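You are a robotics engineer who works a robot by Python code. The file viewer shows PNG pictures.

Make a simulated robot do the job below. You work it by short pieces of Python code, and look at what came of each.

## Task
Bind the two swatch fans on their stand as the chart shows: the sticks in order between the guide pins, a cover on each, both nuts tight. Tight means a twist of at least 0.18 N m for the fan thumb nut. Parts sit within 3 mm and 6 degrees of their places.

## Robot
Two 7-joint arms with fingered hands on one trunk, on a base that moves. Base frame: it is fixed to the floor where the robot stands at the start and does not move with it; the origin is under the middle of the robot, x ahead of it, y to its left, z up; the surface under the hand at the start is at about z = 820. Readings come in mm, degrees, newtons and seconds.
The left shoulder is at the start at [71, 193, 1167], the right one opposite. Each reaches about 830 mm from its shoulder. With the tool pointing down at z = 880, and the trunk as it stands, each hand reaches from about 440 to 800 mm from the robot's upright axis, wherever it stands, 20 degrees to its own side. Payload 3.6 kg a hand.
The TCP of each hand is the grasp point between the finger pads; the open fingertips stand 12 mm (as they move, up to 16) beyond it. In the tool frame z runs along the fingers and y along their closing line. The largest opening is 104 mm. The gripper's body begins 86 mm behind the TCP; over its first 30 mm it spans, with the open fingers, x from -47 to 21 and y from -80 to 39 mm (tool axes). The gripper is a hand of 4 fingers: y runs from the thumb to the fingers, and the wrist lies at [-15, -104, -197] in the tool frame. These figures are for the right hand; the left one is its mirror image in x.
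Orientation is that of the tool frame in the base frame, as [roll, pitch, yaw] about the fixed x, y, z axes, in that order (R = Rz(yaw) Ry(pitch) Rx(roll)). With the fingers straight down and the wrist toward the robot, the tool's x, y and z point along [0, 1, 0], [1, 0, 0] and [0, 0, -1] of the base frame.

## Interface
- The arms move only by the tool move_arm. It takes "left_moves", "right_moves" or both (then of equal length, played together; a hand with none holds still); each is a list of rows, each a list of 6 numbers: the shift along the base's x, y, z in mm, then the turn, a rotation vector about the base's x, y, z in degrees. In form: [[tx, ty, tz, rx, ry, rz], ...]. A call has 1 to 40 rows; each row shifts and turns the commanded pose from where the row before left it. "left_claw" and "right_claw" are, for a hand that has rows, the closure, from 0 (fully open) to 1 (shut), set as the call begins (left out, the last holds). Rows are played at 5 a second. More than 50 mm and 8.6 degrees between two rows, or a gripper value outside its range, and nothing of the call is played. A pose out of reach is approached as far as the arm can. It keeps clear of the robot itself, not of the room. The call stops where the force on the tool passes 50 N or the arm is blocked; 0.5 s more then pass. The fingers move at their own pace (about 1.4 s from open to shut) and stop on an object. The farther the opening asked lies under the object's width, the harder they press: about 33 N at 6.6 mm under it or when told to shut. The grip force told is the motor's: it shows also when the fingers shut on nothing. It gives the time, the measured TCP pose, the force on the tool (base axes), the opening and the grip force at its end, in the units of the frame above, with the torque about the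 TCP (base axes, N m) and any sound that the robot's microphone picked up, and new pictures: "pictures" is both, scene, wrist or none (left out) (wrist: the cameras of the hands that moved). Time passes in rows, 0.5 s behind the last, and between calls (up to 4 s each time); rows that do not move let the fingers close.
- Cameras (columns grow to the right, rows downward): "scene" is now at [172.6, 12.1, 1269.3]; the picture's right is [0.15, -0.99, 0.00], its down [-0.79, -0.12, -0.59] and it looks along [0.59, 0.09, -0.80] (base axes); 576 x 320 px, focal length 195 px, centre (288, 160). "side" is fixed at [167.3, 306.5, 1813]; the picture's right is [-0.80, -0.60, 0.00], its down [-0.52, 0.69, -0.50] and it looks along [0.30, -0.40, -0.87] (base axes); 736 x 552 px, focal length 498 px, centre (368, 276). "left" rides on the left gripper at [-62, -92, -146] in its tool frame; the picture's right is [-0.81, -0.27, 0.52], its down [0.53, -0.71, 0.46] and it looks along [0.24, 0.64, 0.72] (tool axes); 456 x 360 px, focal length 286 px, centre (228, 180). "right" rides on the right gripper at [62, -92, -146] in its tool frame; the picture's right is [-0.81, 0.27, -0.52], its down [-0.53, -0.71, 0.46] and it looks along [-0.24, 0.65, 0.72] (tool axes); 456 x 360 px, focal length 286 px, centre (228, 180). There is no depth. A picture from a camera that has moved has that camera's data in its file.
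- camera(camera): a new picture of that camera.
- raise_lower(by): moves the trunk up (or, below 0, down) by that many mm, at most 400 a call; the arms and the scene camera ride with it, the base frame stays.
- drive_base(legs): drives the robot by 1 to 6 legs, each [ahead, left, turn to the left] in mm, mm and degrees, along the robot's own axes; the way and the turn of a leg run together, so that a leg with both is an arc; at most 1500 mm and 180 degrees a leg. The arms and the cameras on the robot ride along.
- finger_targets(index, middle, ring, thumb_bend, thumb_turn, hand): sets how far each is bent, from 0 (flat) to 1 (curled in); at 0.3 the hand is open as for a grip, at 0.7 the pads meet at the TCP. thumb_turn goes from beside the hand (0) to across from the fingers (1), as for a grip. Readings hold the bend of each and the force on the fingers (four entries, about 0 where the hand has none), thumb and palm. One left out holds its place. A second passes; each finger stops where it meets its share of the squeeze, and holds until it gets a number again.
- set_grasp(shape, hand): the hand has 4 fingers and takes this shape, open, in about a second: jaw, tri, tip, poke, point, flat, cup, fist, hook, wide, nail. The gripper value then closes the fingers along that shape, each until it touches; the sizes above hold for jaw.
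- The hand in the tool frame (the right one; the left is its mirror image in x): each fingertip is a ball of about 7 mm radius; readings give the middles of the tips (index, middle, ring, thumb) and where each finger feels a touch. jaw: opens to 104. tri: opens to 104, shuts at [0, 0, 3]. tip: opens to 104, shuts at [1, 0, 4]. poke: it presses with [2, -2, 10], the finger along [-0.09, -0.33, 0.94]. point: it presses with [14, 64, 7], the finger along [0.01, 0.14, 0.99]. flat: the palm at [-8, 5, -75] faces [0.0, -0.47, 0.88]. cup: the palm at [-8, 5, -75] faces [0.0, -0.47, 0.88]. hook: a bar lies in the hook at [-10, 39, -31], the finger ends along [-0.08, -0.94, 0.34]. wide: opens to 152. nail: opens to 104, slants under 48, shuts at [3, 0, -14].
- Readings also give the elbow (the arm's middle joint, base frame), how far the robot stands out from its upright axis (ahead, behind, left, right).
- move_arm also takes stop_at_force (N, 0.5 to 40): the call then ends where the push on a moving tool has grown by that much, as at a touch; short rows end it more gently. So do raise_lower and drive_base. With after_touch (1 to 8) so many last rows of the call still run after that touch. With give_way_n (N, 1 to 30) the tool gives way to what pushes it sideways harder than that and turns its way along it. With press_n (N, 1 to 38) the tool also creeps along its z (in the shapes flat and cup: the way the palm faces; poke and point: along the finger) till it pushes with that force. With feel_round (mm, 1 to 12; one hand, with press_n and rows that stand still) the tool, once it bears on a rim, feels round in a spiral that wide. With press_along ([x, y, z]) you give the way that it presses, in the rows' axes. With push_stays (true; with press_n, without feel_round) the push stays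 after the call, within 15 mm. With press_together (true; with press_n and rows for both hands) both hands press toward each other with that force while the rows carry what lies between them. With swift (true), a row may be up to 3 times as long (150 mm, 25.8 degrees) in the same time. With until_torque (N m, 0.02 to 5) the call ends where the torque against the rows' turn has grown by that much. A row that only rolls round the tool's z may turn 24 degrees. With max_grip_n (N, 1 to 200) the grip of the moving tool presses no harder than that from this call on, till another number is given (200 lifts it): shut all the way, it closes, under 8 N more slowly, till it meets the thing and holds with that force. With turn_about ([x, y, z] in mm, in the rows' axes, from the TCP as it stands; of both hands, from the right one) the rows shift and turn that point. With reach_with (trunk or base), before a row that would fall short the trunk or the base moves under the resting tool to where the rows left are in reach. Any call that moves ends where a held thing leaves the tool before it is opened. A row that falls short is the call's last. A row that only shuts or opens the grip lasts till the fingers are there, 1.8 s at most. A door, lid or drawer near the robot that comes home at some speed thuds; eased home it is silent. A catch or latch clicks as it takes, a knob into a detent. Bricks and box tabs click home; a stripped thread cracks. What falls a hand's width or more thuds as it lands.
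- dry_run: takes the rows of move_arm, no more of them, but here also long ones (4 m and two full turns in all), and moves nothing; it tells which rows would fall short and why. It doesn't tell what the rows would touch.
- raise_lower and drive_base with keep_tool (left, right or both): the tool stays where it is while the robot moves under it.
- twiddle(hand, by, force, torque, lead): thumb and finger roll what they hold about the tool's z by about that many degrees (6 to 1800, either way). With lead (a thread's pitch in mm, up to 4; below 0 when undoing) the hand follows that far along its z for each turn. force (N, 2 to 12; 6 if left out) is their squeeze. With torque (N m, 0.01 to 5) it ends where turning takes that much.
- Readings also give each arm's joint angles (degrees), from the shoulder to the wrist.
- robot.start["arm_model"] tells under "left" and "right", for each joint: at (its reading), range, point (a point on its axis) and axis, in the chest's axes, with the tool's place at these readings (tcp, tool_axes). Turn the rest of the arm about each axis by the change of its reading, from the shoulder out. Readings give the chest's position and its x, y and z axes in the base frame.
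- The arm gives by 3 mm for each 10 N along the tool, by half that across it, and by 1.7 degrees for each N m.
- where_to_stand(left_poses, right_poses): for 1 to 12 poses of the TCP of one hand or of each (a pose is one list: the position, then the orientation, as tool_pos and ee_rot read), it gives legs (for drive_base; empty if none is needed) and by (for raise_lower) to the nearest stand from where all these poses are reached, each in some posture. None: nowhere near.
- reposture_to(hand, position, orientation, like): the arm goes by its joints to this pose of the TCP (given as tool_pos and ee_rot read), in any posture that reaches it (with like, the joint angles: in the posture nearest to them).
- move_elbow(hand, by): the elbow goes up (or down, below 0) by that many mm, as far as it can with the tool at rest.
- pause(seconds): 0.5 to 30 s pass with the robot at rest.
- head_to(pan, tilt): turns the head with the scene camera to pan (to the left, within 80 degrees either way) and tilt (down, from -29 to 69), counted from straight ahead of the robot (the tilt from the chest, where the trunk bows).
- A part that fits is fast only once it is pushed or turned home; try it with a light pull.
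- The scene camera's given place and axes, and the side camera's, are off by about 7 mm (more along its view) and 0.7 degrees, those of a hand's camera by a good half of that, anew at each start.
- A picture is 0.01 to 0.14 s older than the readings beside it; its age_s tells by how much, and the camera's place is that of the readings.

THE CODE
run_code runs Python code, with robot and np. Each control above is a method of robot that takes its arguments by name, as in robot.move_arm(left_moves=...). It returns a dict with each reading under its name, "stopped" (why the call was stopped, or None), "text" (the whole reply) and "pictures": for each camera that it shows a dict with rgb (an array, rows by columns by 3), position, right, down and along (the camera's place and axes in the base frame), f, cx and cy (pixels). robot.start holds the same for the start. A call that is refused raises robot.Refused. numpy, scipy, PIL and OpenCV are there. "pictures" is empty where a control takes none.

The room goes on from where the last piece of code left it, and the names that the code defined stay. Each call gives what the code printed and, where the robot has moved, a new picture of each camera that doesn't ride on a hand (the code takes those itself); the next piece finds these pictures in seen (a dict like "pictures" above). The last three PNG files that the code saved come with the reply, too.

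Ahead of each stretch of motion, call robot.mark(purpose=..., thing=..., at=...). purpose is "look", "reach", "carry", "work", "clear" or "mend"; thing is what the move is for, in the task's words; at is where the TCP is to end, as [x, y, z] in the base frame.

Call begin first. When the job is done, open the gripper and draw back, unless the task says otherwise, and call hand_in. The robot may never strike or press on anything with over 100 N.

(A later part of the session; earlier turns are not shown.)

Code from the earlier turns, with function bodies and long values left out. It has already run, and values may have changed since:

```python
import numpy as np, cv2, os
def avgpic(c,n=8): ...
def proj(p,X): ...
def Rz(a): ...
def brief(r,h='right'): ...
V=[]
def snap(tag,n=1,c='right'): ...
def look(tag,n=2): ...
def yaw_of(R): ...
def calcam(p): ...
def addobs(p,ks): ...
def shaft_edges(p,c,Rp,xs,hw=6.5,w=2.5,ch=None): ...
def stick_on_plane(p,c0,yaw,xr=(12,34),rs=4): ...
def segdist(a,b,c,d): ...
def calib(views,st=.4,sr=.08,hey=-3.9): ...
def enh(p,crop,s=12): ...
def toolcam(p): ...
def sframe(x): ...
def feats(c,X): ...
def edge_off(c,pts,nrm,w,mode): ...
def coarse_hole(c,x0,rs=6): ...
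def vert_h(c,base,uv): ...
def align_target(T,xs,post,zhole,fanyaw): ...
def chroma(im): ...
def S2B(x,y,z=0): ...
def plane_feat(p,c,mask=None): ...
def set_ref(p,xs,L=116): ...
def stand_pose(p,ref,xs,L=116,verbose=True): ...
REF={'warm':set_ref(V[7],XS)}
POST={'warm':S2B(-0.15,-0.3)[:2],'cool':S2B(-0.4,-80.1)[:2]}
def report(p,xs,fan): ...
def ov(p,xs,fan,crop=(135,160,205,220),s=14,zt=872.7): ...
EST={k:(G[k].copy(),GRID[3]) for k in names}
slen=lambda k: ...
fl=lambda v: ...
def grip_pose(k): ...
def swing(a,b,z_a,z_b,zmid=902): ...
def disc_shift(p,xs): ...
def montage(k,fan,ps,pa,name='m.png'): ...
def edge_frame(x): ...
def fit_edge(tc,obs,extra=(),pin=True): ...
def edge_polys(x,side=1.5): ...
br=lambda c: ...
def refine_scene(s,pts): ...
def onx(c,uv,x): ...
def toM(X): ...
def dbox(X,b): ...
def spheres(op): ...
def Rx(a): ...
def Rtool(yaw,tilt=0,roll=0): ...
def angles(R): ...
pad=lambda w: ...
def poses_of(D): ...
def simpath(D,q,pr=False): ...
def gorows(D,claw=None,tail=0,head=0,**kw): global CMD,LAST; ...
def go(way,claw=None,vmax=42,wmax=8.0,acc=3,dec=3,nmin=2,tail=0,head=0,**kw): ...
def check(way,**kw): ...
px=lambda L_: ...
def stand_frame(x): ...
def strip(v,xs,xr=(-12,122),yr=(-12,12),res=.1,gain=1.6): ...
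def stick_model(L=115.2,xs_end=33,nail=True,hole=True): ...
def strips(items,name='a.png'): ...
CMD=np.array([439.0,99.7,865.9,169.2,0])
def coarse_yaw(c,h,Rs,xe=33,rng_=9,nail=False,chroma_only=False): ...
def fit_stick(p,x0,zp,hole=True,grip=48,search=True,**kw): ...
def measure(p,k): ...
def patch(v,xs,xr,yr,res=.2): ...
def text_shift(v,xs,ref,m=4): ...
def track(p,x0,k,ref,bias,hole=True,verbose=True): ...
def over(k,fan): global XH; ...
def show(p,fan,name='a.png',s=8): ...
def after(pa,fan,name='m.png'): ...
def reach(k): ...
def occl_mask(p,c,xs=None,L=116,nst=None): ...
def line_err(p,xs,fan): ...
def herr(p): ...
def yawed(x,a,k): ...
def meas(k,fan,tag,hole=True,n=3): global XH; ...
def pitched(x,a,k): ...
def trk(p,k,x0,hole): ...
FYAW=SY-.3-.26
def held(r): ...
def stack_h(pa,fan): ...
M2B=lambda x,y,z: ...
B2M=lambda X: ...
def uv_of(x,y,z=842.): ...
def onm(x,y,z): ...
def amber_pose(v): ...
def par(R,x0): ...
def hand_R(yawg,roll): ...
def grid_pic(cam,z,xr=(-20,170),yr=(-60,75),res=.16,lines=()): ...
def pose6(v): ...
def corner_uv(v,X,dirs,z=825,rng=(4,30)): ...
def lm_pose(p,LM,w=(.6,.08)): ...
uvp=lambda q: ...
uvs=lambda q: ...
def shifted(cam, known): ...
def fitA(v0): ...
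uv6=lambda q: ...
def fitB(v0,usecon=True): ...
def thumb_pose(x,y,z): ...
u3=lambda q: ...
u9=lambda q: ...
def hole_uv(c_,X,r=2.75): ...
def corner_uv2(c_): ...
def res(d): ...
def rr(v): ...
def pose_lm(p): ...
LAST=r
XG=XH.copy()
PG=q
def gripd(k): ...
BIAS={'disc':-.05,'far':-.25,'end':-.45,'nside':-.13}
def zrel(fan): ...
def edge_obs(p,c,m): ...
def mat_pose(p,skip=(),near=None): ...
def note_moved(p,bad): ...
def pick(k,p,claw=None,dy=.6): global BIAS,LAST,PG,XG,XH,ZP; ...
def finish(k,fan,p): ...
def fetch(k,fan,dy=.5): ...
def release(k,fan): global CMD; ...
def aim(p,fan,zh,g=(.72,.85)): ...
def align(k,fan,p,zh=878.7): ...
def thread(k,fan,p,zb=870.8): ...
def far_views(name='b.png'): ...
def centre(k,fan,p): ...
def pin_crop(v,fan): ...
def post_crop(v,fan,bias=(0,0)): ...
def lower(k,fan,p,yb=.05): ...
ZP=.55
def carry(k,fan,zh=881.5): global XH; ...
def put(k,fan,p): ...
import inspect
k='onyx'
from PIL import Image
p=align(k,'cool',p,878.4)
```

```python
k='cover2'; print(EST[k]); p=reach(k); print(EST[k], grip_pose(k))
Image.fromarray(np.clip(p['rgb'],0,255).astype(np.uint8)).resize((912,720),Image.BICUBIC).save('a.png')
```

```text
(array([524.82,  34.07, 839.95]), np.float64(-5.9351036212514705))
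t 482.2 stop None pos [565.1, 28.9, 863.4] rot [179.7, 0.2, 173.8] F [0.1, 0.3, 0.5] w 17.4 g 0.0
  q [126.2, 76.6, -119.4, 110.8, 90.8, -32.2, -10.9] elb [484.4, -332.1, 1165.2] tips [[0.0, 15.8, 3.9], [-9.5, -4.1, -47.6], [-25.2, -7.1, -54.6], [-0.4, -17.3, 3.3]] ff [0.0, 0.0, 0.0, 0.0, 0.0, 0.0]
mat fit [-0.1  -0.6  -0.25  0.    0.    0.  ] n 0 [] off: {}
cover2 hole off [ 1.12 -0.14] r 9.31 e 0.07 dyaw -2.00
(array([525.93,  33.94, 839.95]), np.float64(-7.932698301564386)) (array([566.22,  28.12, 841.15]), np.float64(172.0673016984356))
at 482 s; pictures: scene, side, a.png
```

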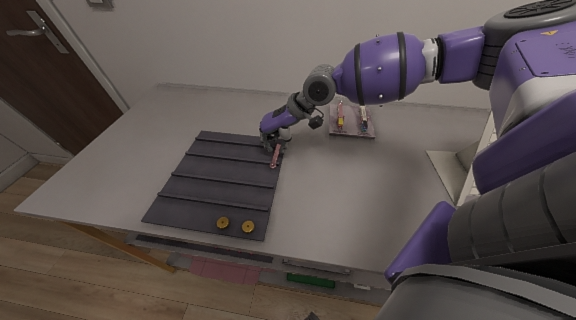

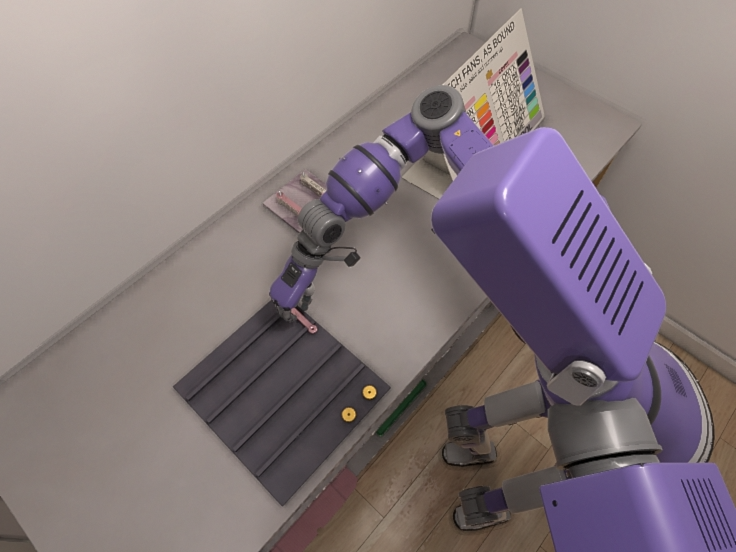

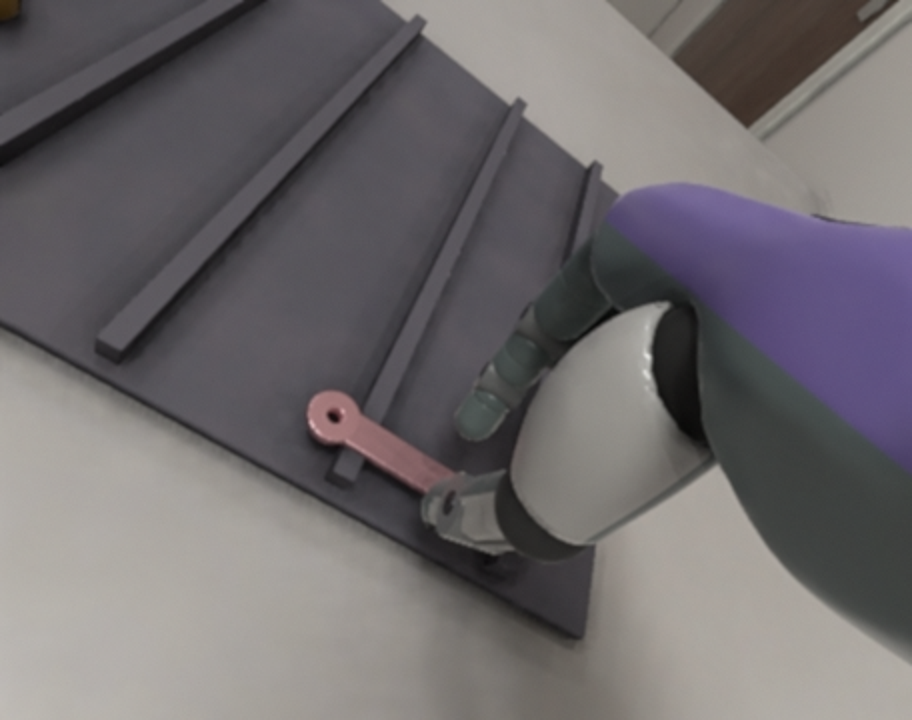

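```python
q=pick(k,p,dy=.4); print('XG',XG)
p=carry(k,'cool'); show(p,'cool')
```

```text
corr [  0.96   0.43 -22.83  -1.78   0.  ]
mat fit [-0.1  -0.6  -0.25  0.    0.    0.  ] n 0 [] off: {}
pinch error [-0.09 -0.8   1.18]
mat fit [-0.1  -0.6  -0.25  0.    0.    0.  ] n 0 [] off: {}
pinch error [-0.55 -1.58 -0.03]
t 485.5 grip w 7.1 ff [6.7, 0.0, 0.1, 0.0, 6.6, 0.0] touch [[1.3, 6.4, 3.8], None, None, [-0.3, -5.9, 2.3]] F [-0.14, -0.01, 0.08]
mat fit [-0.1  -0.6  -0.25  0.    0.    0.  ] n 0 [] off: {}
stick [41.33 -3.1   1.12  3.69  0.    0.09] hole -0.03/0.08 disc 0.06/0.10 far -0.01/0.04
ZP 1.12 by readings 1.25
XG [41.33 -3.1   1.12  3.69  0.    0.09]
t 492.0 stop None pos [760.6, -263.1, 881.6] rot [179.7, 0.0, -6.4] F [-0.3, 0.5, -0.4] w 6.7 g 7.3
  q [121.6, 65.2, -116.2, 56.3, 75.8, -95.9, 130.9] elb [507.7, -274.4, 1165.5] tips [[1.0, 9.9, 3.6], [-8.9, -2.8, -59.0], [-26.5, -3.5, -65.7], [-0.1, -11.7, 2.8]] ff [6.5, 0.0, 0.0, 0.1, 6.5, 0.0]
stick [41.69 -1.7   1.12  1.19 -0.   -0.03] q 1.00 bad 0.12 hole 0.01/0.03 disc -0.01/0.05 far 0.01/0.04
stand fit [ 0.17  0.45  0.66  0.02  0.03 -0.1 ] n 4997 ncc 0.954
hole x,y -0.04 0.13 h 48.1 | at pins y -0.36 h 48.1
t 492.0 cmd-true [-0.68  0.67 -0.6   0.07] F [-0.03, -0.39, 0.05] w 6.7 ff 6.5
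at 492 s; pictures: scene, side, a.png
```

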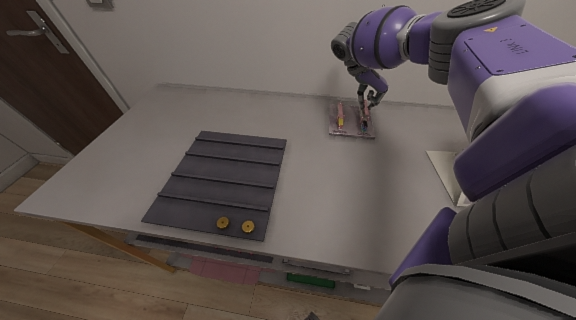

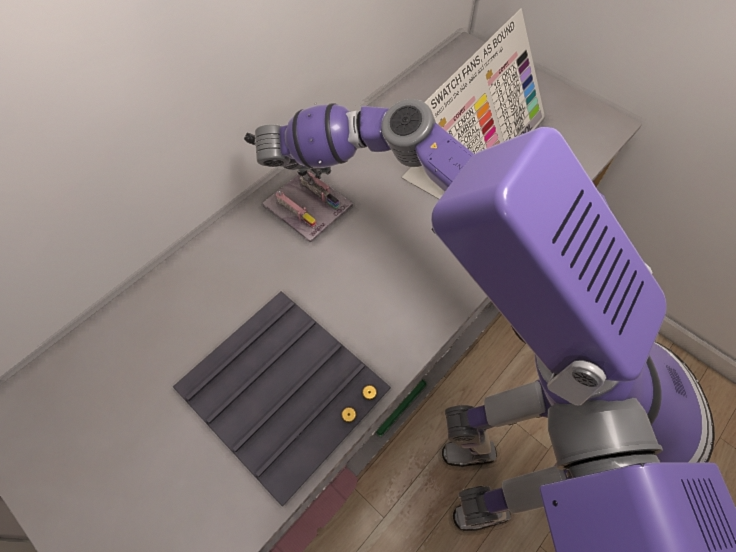

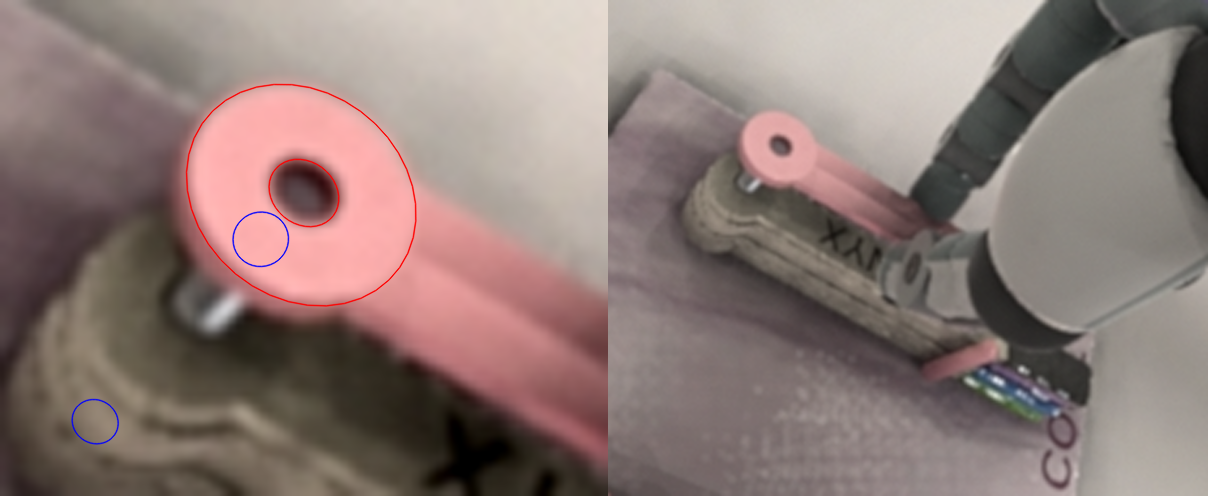

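```python
p=thread(k,'cool',p,870.8); show(p,'cool')
```

```text
corr [  0.03   0.11 -10.77  -0.36   0.  ]
stick [40.84  0.78  1.12  0.4   0.   -0.01] q 1.00 bad 0.19 disc -0.07/0.12 far 0.03/0.18
stand fit [-0.39 -0.2   0.35  0.    0.04  0.01] n 5021 ncc 0.956
hole x,y -0.86 -2.28 h 37.7 | at pins y -1.14 h 37.6
t 493.7 cmd-true [-0.76  0.73 -0.88  0.13] F [0.52, -0.39, -0.19] w 6.7 ff 6.6
at 494 s; pictures: scene, side, a.png
```

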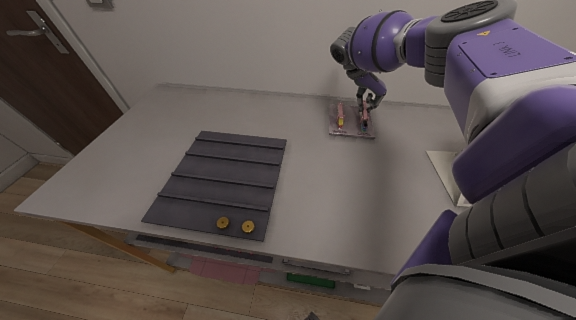

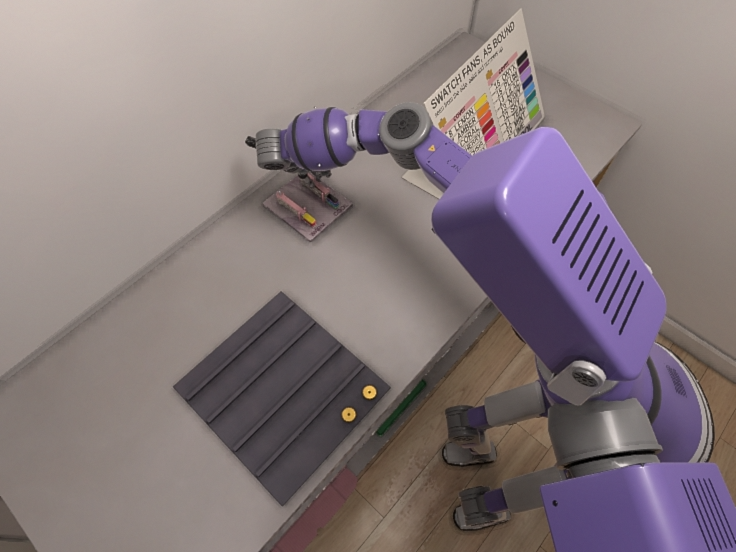

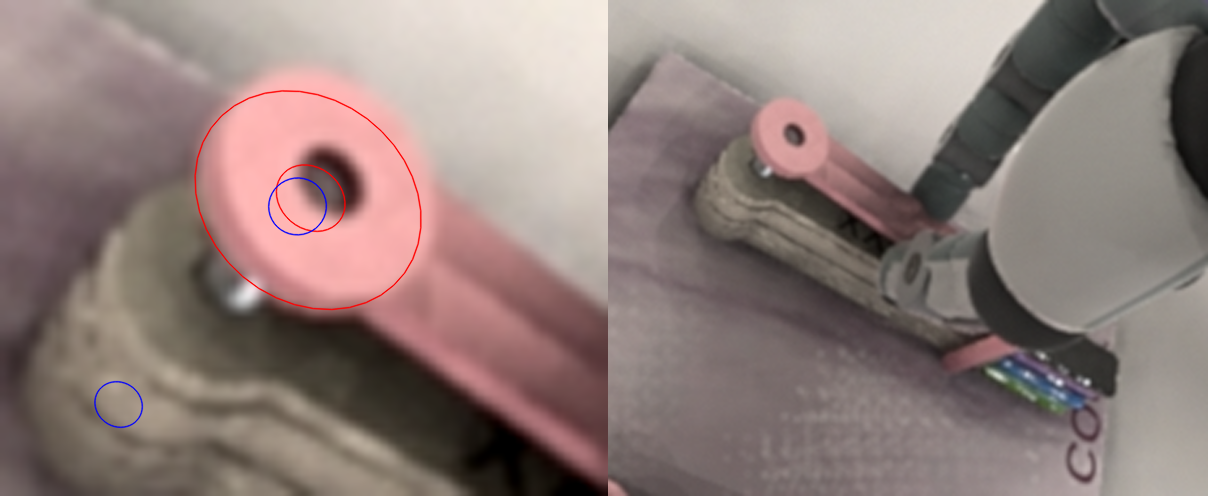

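```python
XH0=np.array([41.69,-1.7,1.12,1.19,0,-.03])
p=look('on_cover2',8); calcam(p)
for b in [4,6,8,10,12,14]:
    x=pitched(XH0,b,k)
    for it in range(2): x=track(p,x,k,(PG,XG,ZP),BIAS,hole=True,verbose=(it==1))
    if b==4: print(stand_pose(p,REF['cool'],x,slen(k)))
    line_err(p,x,'cool')
x=pitched(XH0,9,k)
for it in range(2): x=track(p,x,k,(PG,XG,ZP),BIAS,hole=True,verbose=(it==1))
show(p,'cool')
```

```text
stick [40.6   0.89 -1.7  -2.79  4.03  0.01] q 1.00 hole -0.00/0.05 disc 0.10/0.14 far 0.01/0.05
stand fit [-0.39 -0.18  0.35 -0.    0.02  0.01] n 5021 ncc 0.961
0.9609171754354406
hole x,y -1.00 -2.37 h 40.5 | at pins y 2.99 h 35.0
stick [40.77 -0.1  -3.11 -1.37  6.02 -0.01] q 1.00 hole -0.00/0.04 disc 0.07/0.14 far 0.01/0.05
hole x,y -0.76 -1.37 h 41.9 | at pins y 2.07 h 33.8
stick [40.94 -1.11 -4.54  0.07  8.   -0.02] q 1.00 hole 0.00/0.04 disc 0.04/0.15 far 0.01/0.04
hole x,y -0.51 -0.36 h 43.3 | at pins y 1.15 h 32.6
stick [41.12 -2.13 -6.01  1.51  9.99 -0.04] q 1.00 hole 0.01/0.03 disc 0.02/0.17 far 0.00/0.04
hole x,y -0.26 0.67 h 44.8 | at pins y 0.26 h 31.4
stick [41.31 -3.18 -7.51  2.95 11.98 -0.04] q 1.00 hole 0.01/0.02 disc -0.01/0.20 far 0.00/0.03
hole x,y -0.01 1.73 h 46.3 | at pins y -0.57 h 30.3
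stick [41.5  -4.25 -9.06  4.4  13.96 -0.05] q 1.00 hole 0.01/0.02 disc -0.03/0.24 far 0.00/0.03
hole x,y 0.26 2.82 h 47.9 | at pins y -1.36 h 29.3
stick [41.03 -1.61 -5.27  0.79  9.   -0.03] q 1.00 hole 0.01/0.03 disc 0.03/0.16 far 0.00/0.04
at 494 s; pictures: a.png
```

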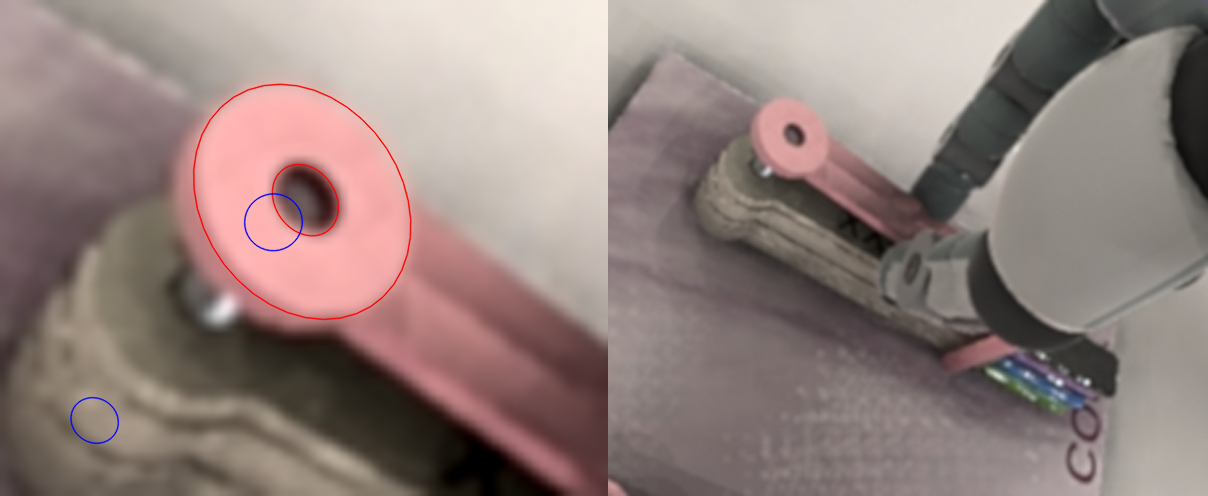

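```python
x=pitched(XH0,8,k)
for it in range(2): x=track(p,x,k,(PG,XG,ZP),BIAS,hole=True,verbose=False)
XH=x; t,R=p['T']; d=aim(p,'cool',(t+R@sframe(XH)[0])[2],g=(.9,.85))-CMD; print(d)
robot.mark(purpose='carry',thing='cover',at=fl([CMD[0]+d[0],CMD[1]+d[1],863]))
r=go([CMD+d],vmax=1.0,wmax=1.0,acc=1,dec=1,tail=2); brief(r)
def cov_scan(tag,bs=(0,2,4,6,8,10),hole=True,showb=None):
    p=look(tag,6); calcam(p); xs={}
    for i,b in enumerate(bs):
        best=None
        for a in (0,-3,3):
            x=yawed(pitched(XH0,b,k),a,k)
            try:
                for it in range(2): x=track(p,x,k,(PG,XG,ZP),BIAS,hole=hole,verbose=False)
            except Exception as e: continue
            R_=p['res']; bad=R_['disc'][1]+abs(R_['disc'][0])+R_['far'][1]+(R_['hole'][1] if hole else 0)
            if best is None or bad<best[0]: best=(bad,x)
        x=best[1]
        if i==0: stand_pose(p,REF['cool'],x,slen(k))
        h,Rs=sframe(x); print('b',b,np.round(x,2),'bad %.2f len %.2f'%(best[0],(0.7-h[0])/Rs[0,0]),end=' | '); line_err(p,x,'cool'); xs[b]=x
    p['xs']=xs[showb if showb is not None else bs[0]]; p['all']=xs; show(p,'cool'); return p
p=cov_scan('on_cover2')
```

```text
[ 0.43 -0.43 -0.01  1.14  0.  ]
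t 494.6 stop None pos [761.2, -263.4, 871.2] rot [179.7, 0.0, -5.9] F [-0.1, 0.0, 0.7] w 6.7 g 7.0
  q [119.9, 64.9, -116.0, 56.0, 75.8, -94.4, 131.0] elb [509.5, -275.9, 1159.9] tips [[1.0, 9.9, 3.6], [-8.9, -2.8, -59.0], [-26.5, -3.5, -65.7], [-0.1, -11.7, 2.8]] ff [6.6, 0.0, 0.1, 0.0, 6.7, 0.0]
stand fit [-0.01 -0.27  0.84  0.    0.02 -0.05] n 4974 ncc 0.956
b 0 [40.94 -1.05  1.14 -1.24 -0.04 -0.24] bad 1.11 len 40.24 | hole x,y -0.56 -1.07 h 37.5 | at pins y 0.89 h 37.6
b 2 [41.1  -2.   -0.26  0.09  1.95 -0.23] bad 1.14 len 40.43 | hole x,y -0.33 -0.11 h 38.9 | at pins y 0.07 h 36.3
b 4 [41.27 -2.97 -1.68  1.41  3.95 -0.22] bad 1.17 len 40.68 | hole x,y -0.11 0.86 h 40.4 | at pins y -0.73 h 35.1
b 6 [42.93 -5.92 -3.34  8.05  5.97  0.26] bad 1.24 len 42.89 | hole x,y 1.62 3.83 h 42.0 | at pins y -6.59 h 34.1
b 8 [42.85 -6.26 -4.84  7.44  7.99  0.08] bad 1.28 len 42.92 | hole x,y 1.58 4.18 h 43.5 | at pins y -5.39 h 32.9
b 10 [43.05 -7.38 -6.42  8.96  9.98  0.1 ] bad 1.32 len 43.53 | hole x,y 1.84 5.32 h 45.1 | at pins y -6.21 h 31.9
at 495 s; pictures: scene, side, a.png
```

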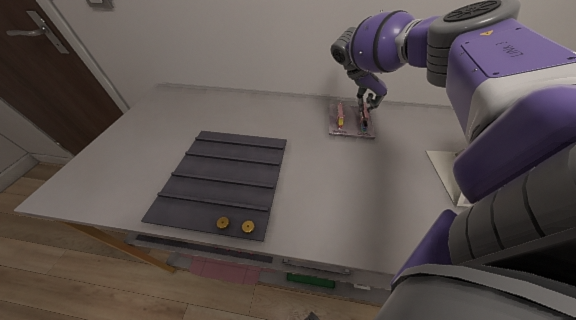

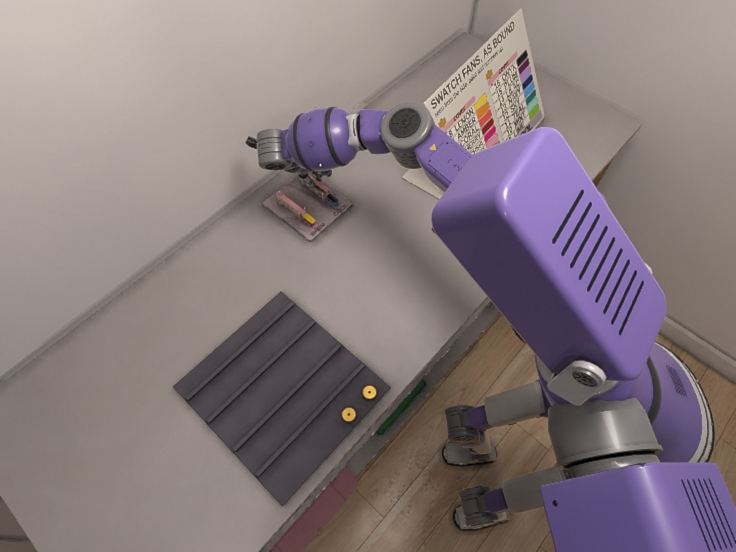

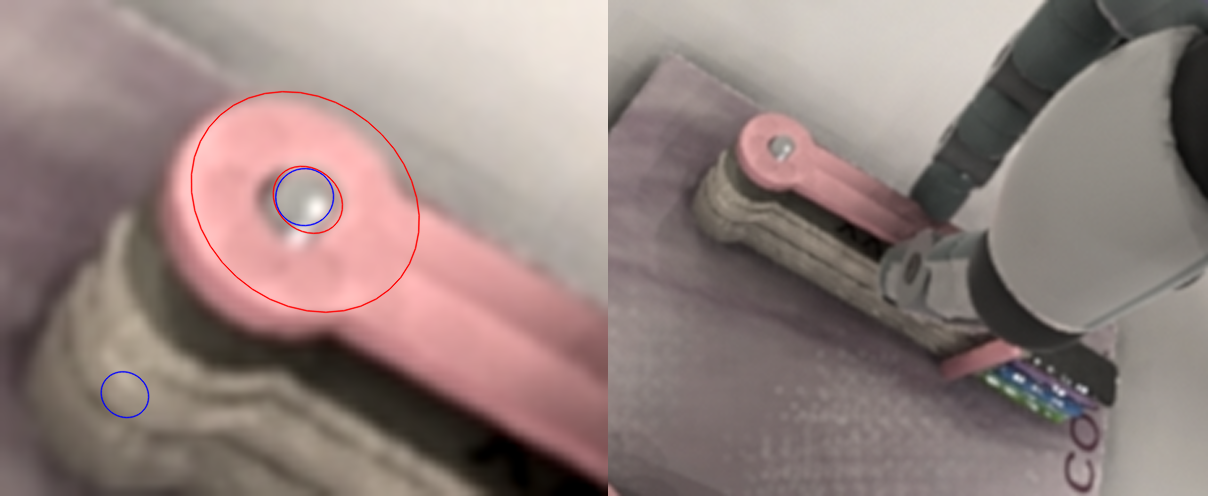

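```python
p=cov_scan('on_cover2',bs=(-2,-1,0,1,2),hole=False,showb=0)
t,R=p['T']; mid=(np.array(LAST['right_fingertips'][0])+np.array(LAST['right_fingertips'][3]))/2 if 'right_fingertips' in LAST else None
print([kk for kk in LAST.keys() if kk.startswith('right')])
if mid is not None: print('pinch pt',Rz(FYAW).T@(t+R@mid-np.r_[POST['cool'],832]))
```

```text
stand fit [-0.01 -0.27  0.82  0.    0.02 -0.05] n 4974 ncc 0.956
b -2 [41.64 -1.38  2.55  1.11 -2.    0.01] bad 0.08 len 40.97 | hole x,y 0.10 -0.76 h 36.1 | at pins y -1.92 h 38.8
b -1 [41.68 -1.89  1.83  1.86 -1.    0.01] bad 0.09 len 41.01 | hole x,y 0.17 -0.25 h 36.8 | at pins y -2.42 h 38.2
b 0 [41.73 -2.4   1.12  2.61 -0.    0.01] bad 0.11 len 41.07 | hole x,y 0.25 0.27 h 37.5 | at pins y -2.91 h 37.6
b 1 [41.78 -2.91  0.4   3.36  0.99  0.02] bad 0.14 len 41.16 | hole x,y 0.33 0.78 h 38.2 | at pins y -3.40 h 36.9
b 2 [41.84 -3.42 -0.32  4.1   1.99  0.02] bad 0.16 len 41.27 | hole x,y 0.41 1.30 h 39.0 | at pins y -3.89 h 36.3
['right_tool_pos', 'right_ee_rot', 'right_ft_force', 'right_mean force', 'right_wrist_torque', 'right_width', 'right_grasp_force', 'right_shape', 'right_bend', 'right_finger forces', 'right_fingertips', 'right_touch', 'right_joint angles', 'right_elbow', "right joints allow a turn about the tool's z of"]
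pinch pt [-41.04  -1.07  36.96]
at 495 s; pictures: a.png
```

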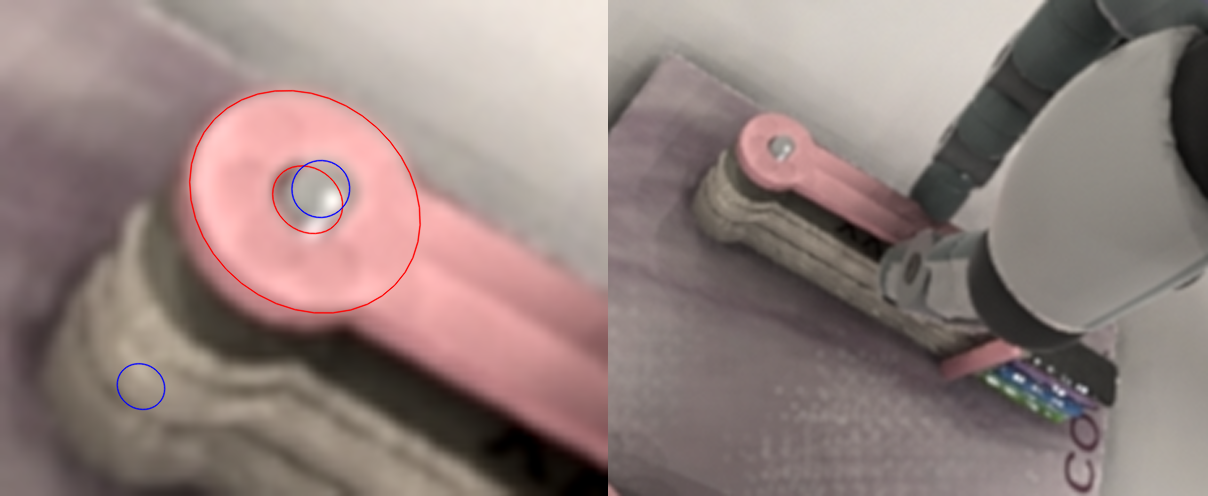

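```python
dd=Rz(FYAW)@[-.1,1.05,-2.2]
r=go([CMD+np.r_[dd,0,0]],vmax=2.5,wmax=2,acc=2,dec=2,tail=2); brief(r)
p=cov_scan('on_cover2',bs=(-2,-1,0,1),hole=False,showb=0)
t,R=p['T']; mid=(np.array(LAST['right_fingertips'][0])+np.array(LAST['right_fingertips'][3]))/2
print('pinch pt',Rz(FYAW).T@(t+R@mid-np.r_[POST['cool'],832]))
```

```text
t 495.5 stop None pos [762.3, -262.0, 870.0] rot [179.7, 0.1, -5.9] F [-0.2, -0.1, 0.0] w 6.7 g 7.6
  q [119.4, 64.5, -115.9, 55.3, 76.1, -94.0, 130.9] elb [509.4, -272.7, 1158.6] tips [[1.0, 9.9, 3.6], [-8.9, -2.8, -59.0], [-26.5, -3.5, -65.7], [-0.1, -11.7, 2.8]] ff [6.7, 0.0, 0.0, 0.1, 6.6, 0.0]
stand fit [-0.27 -0.16  0.12  0.01 -0.03 -0.03] n 5008 ncc 0.957
b -2 [41.49  0.27  2.54 -1.16 -2.   -0.  ] bad 0.10 len 40.82 | hole x,y 0.58 -0.95 h 33.7 | at pins y 0.95 h 36.4
b -1 [41.53 -0.26  1.83 -0.39 -1.    0.  ] bad 0.11 len 40.84 | hole x,y 0.66 -0.43 h 34.4 | at pins y 0.44 h 35.8
b 0 [41.58 -0.77  1.12  0.37 -0.    0.01] bad 0.13 len 40.88 | hole x,y 0.73 0.09 h 35.1 | at pins y -0.07 h 35.2
b 1 [41.63 -1.29  0.41  1.13  0.99  0.01] bad 0.14 len 40.94 | hole x,y 0.81 0.61 h 35.8 | at pins y -0.57 h 34.6
pinch pt [-40.4    0.39  34.57]
at 496 s; pictures: scene, side, a.png
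```

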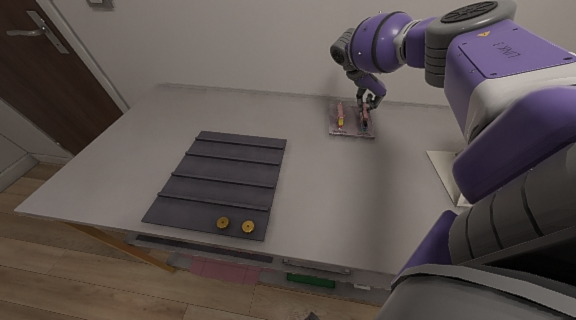

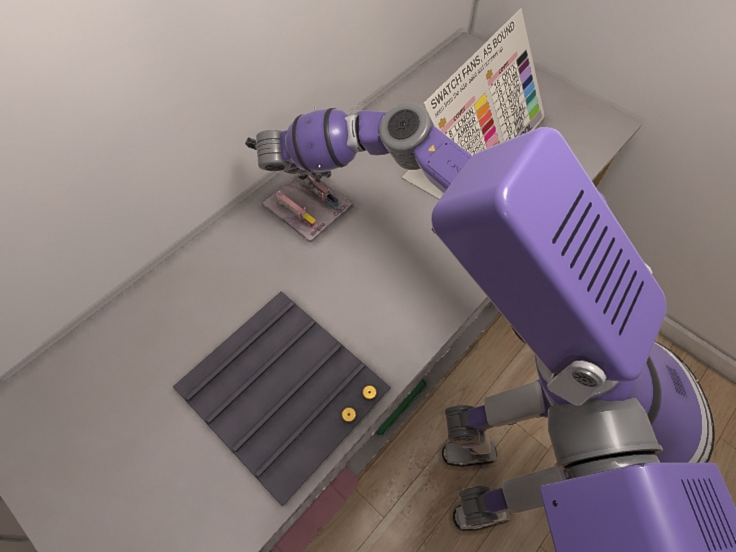

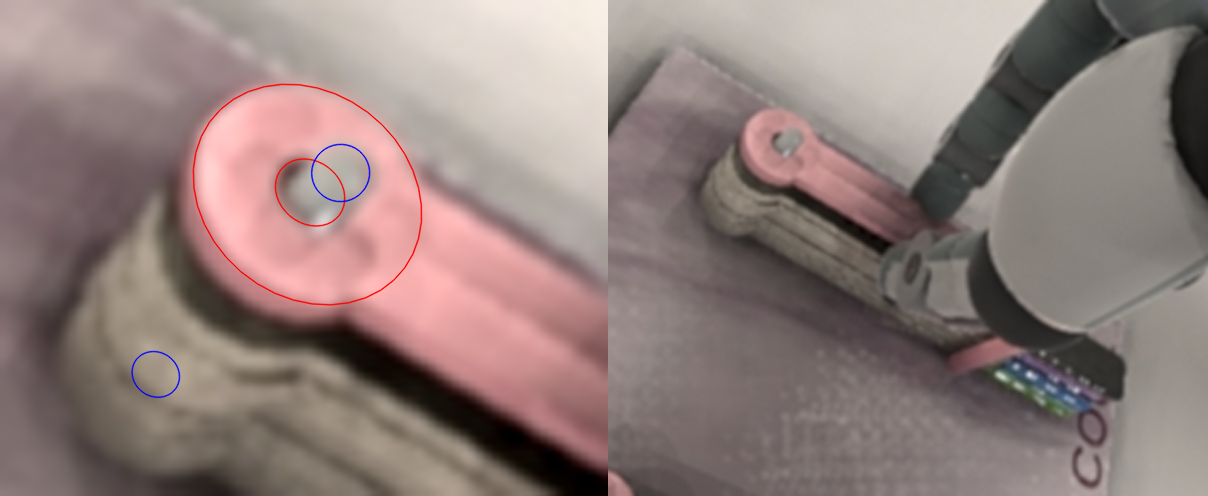

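```python
dd=Rz(FYAW)@[-.4,.05,-5.9]
r=go([CMD+np.r_[dd,0,0]],vmax=1.8,wmax=2,acc=2,dec=2,tail=2); brief(r)
p=cov_scan('down_cover2',bs=(-3,-2,-1,0,1),hole=False,showb=0)
t,R=p['T']; mid=(np.array(LAST['right_fingertips'][0])+np.array(LAST['right_fingertips'][3]))/2
print('pinch pt',Rz(FYAW).T@(t+R@mid-np.r_[POST['cool'],832]))
```

```text
t 497.0 stop None pos [759.7, -262.1, 863.4] rot [179.7, 0.0, -5.9] F [-0.4, 0.6, -0.8] w 6.7 g 7.0
  q [118.5, 64.3, -115.7, 55.2, 76.3, -93.4, 131.3] elb [509.5, -270.0, 1157.0] tips [[1.0, 9.9, 3.6], [-8.9, -2.8, -59.0], [-26.5, -3.5, -65.7], [-0.1, -11.7, 2.8]] ff [6.5, 0.1, 0.0, 0.1, 6.5, 0.0]
stand fit [ 0.9  -0.31  0.35 -0.01  0.    0.03] n 4948 ncc 0.962
b -3 [41.59  0.19  3.26 -1.17 -3.   -0.  ] bad 0.13 len 40.96 | hole x,y -0.18 -0.30 h 26.9 | at pins y 1.60 h 30.9
b -2 [41.63 -0.33  2.55 -0.4  -2.   -0.  ] bad 0.14 len 40.96 | hole x,y -0.12 0.22 h 27.6 | at pins y 1.10 h 30.3
b -1 [41.67 -0.85  1.83  0.36 -1.    0.  ] bad 0.14 len 40.98 | hole x,y -0.05 0.74 h 28.3 | at pins y 0.59 h 29.6
b 0 [41.72 -1.37  1.12  1.11 -0.    0.  ] bad 0.15 len 41.03 | hole x,y 0.03 1.26 h 29.0 | at pins y 0.09 h 29.0
b 1 [41.77 -1.88  0.4   1.86  0.99  0.01] bad 0.17 len 41.09 | hole x,y 0.10 1.78 h 29.7 | at pins y -0.39 h 28.4
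pinch pt [-41.24   0.96  28.43]
at 497 s; pictures: scene, side, a.png
```

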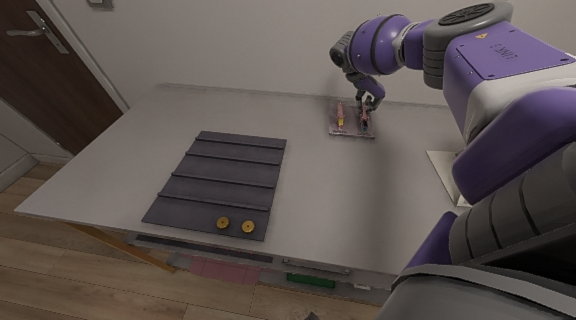

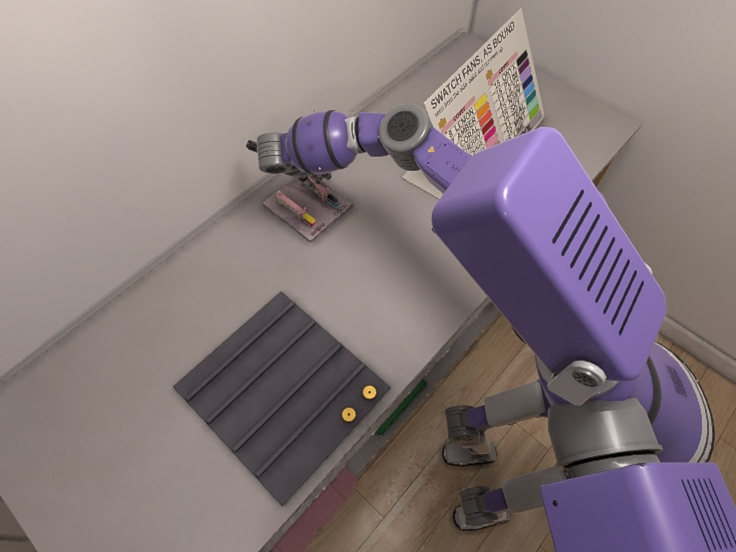

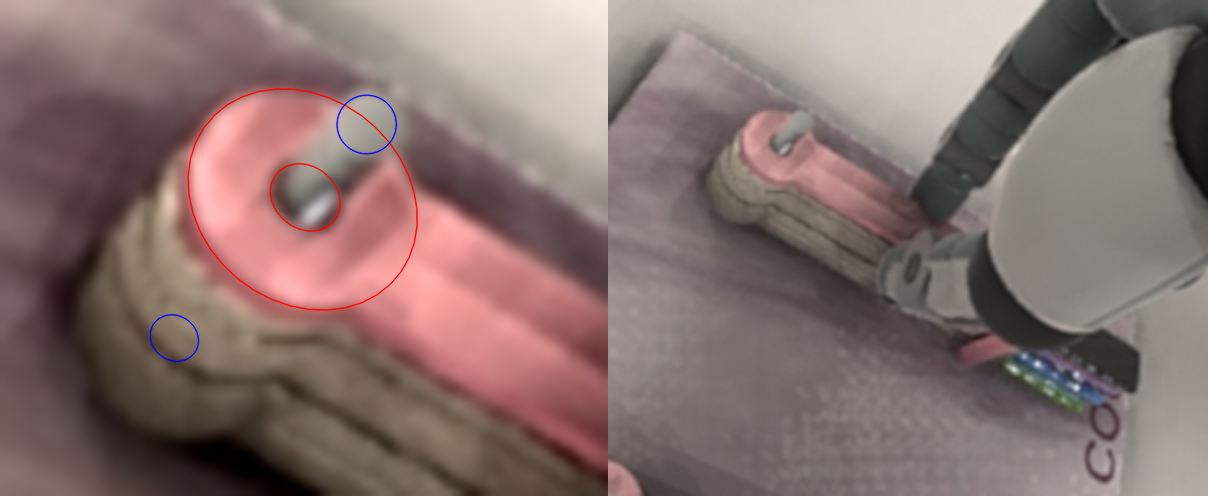

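```python
pa=release(k,'cool'); brief(LAST); after(pa,'cool')
sd=avgpic('side',6); sc=avgpic('scene',6); far_views()
```

```text
stand fit [ 0.18  0.41 -0.59  0.02 -0.01 -0.03] n 4997 ncc 0.946
t 499.2 stop None pos [761.8, -262.8, 892.1] rot [179.7, 0.0, -5.9] F [-0.6, 0.2, 0.8] w 16.0 g 0.1
  q [125.3, 65.5, -119.3, 57.6, 76.4, -96.4, 130.6] elb [508.8, -279.1, 1170.2] tips [[0.2, 16.2, 3.9], [-8.2, -4.3, -46.9], [-25.0, -7.1, -55.7], [-0.2, -16.7, 3.1]] ff [0.1, 0.0, 0.0, 0.0, 0.0, 0.0]
side noise 0.67468
scene noise 0.66360307
at 499 s; pictures: scene, side, m.png, b.png
```

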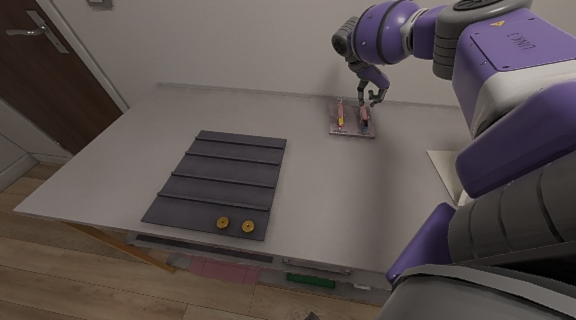

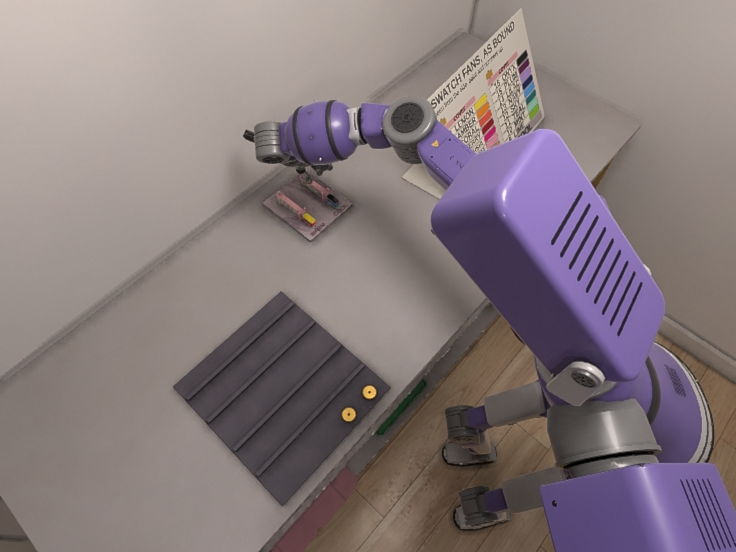

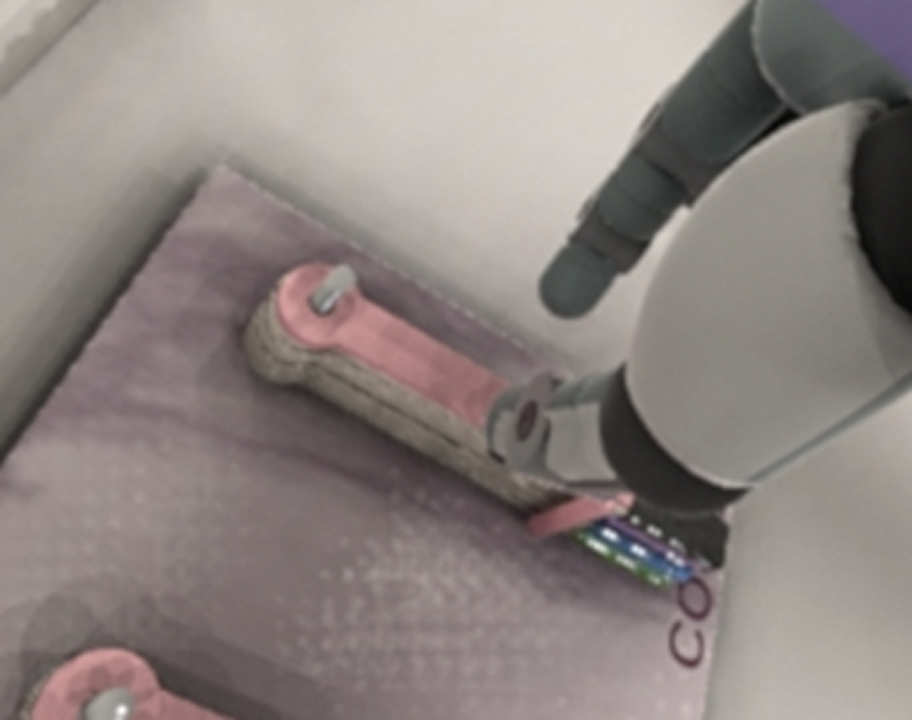

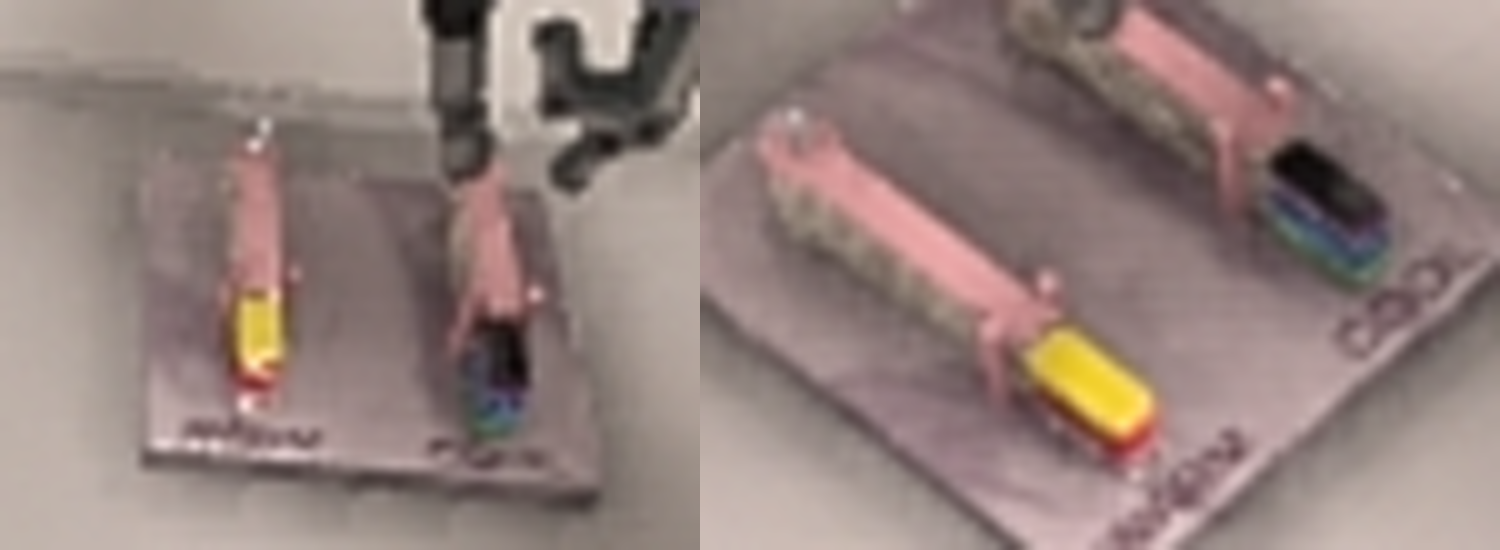

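```python
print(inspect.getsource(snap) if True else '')
NA=np.array([352.25,131.84,839.8]); NB=np.array([346.5,72.5,839.8])
cands=[]
for i,v in enumerate(V):
    c=v.get('cal',None)
    if c is None or 'f32' not in v: continue
    for nm,N in (('A',NA),('B',NB)):
        u=proj(c,N); d=N-c['position']
        if 25<u[0]<431 and 25<u[1]<335 and d@c['along']>0:
            cands.append((nm,i,v.get('tag'),np.round(u),round(np.linalg.norm(d)),round(np.degrees(np.arcsin(-d[2]/np.linalg.norm(d))))))
for c in cands: print(c)
```

```text
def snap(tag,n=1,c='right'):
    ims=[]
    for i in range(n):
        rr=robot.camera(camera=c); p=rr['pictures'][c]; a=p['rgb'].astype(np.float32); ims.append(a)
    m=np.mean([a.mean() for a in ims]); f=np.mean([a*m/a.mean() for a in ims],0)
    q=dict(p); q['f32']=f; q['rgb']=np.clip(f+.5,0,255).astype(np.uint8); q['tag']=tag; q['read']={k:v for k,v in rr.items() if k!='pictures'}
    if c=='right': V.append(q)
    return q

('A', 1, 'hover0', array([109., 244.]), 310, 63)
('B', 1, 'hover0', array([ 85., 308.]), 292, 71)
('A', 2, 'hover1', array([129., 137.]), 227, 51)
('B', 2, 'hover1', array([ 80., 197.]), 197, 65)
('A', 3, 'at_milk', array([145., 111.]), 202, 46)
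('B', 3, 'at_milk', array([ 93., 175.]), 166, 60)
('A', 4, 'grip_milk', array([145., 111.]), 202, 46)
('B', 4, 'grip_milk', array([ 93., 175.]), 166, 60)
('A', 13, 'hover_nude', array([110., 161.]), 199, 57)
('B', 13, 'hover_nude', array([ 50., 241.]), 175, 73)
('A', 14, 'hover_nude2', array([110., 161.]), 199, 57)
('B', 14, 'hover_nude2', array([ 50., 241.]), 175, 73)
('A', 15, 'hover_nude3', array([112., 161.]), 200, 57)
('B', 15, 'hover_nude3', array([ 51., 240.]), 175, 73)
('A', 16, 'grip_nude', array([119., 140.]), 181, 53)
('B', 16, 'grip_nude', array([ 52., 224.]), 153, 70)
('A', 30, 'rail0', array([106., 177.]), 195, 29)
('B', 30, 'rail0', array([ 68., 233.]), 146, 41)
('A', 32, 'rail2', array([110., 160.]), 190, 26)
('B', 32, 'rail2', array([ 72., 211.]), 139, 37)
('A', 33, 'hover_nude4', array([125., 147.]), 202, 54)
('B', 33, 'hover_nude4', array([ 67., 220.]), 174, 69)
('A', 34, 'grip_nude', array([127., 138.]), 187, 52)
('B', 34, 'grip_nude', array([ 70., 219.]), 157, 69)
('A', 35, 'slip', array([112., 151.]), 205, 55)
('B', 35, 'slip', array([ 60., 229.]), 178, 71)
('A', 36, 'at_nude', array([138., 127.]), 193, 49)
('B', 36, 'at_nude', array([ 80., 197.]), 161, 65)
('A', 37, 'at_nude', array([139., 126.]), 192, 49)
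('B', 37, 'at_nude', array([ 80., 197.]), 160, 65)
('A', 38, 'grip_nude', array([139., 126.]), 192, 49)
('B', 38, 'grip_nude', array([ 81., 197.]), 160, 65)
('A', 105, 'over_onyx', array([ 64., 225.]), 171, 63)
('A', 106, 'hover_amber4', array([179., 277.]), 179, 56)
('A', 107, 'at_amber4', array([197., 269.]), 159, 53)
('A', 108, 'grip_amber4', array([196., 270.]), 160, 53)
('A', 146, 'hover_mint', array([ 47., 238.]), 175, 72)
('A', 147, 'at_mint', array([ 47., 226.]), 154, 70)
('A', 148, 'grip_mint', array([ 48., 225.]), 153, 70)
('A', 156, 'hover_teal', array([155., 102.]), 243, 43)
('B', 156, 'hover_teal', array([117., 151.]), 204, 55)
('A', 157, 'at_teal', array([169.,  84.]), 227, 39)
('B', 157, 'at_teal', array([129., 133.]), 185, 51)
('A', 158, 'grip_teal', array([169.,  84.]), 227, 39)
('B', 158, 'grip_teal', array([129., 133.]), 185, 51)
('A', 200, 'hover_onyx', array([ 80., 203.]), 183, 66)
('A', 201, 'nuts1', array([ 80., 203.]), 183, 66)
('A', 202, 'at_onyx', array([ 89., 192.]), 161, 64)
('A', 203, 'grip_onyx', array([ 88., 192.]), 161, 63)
at 499 s; pictures: none, as the robot has not moved
```

```python
def ncrop(v,N,half=26,out=420,gam=1.):
    c=v['cal']; u=proj(c,N-[0,0,4]); s=286.4/((N-c['position'])@c['along']); h=half*s
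    M=np.array([[out/(2*h),0,out/2-u[0]*out/(2*h)],[0,out/(2*h),out/2-u[1]*out/(2*h)]])
    im=cv2.warpAffine(v['f32'],M,(out,out),flags=cv2.INTER_CUBIC)
    return np.clip((np.clip(im,0,255)/255)**gam*255,0,255).astype(np.uint8),M
rows=[]
for N,ids in ((NA,[32,157,107,201]),(NB,[32,30,157,38])):
    rows.append(np.hstack([ncrop(V[i],N,gam=.65,out=380)[0] for i in ids]))
Image.fromarray(np.vstack(rows)).save('a.png')
```

```text
at 499 s; pictures: a.png
```

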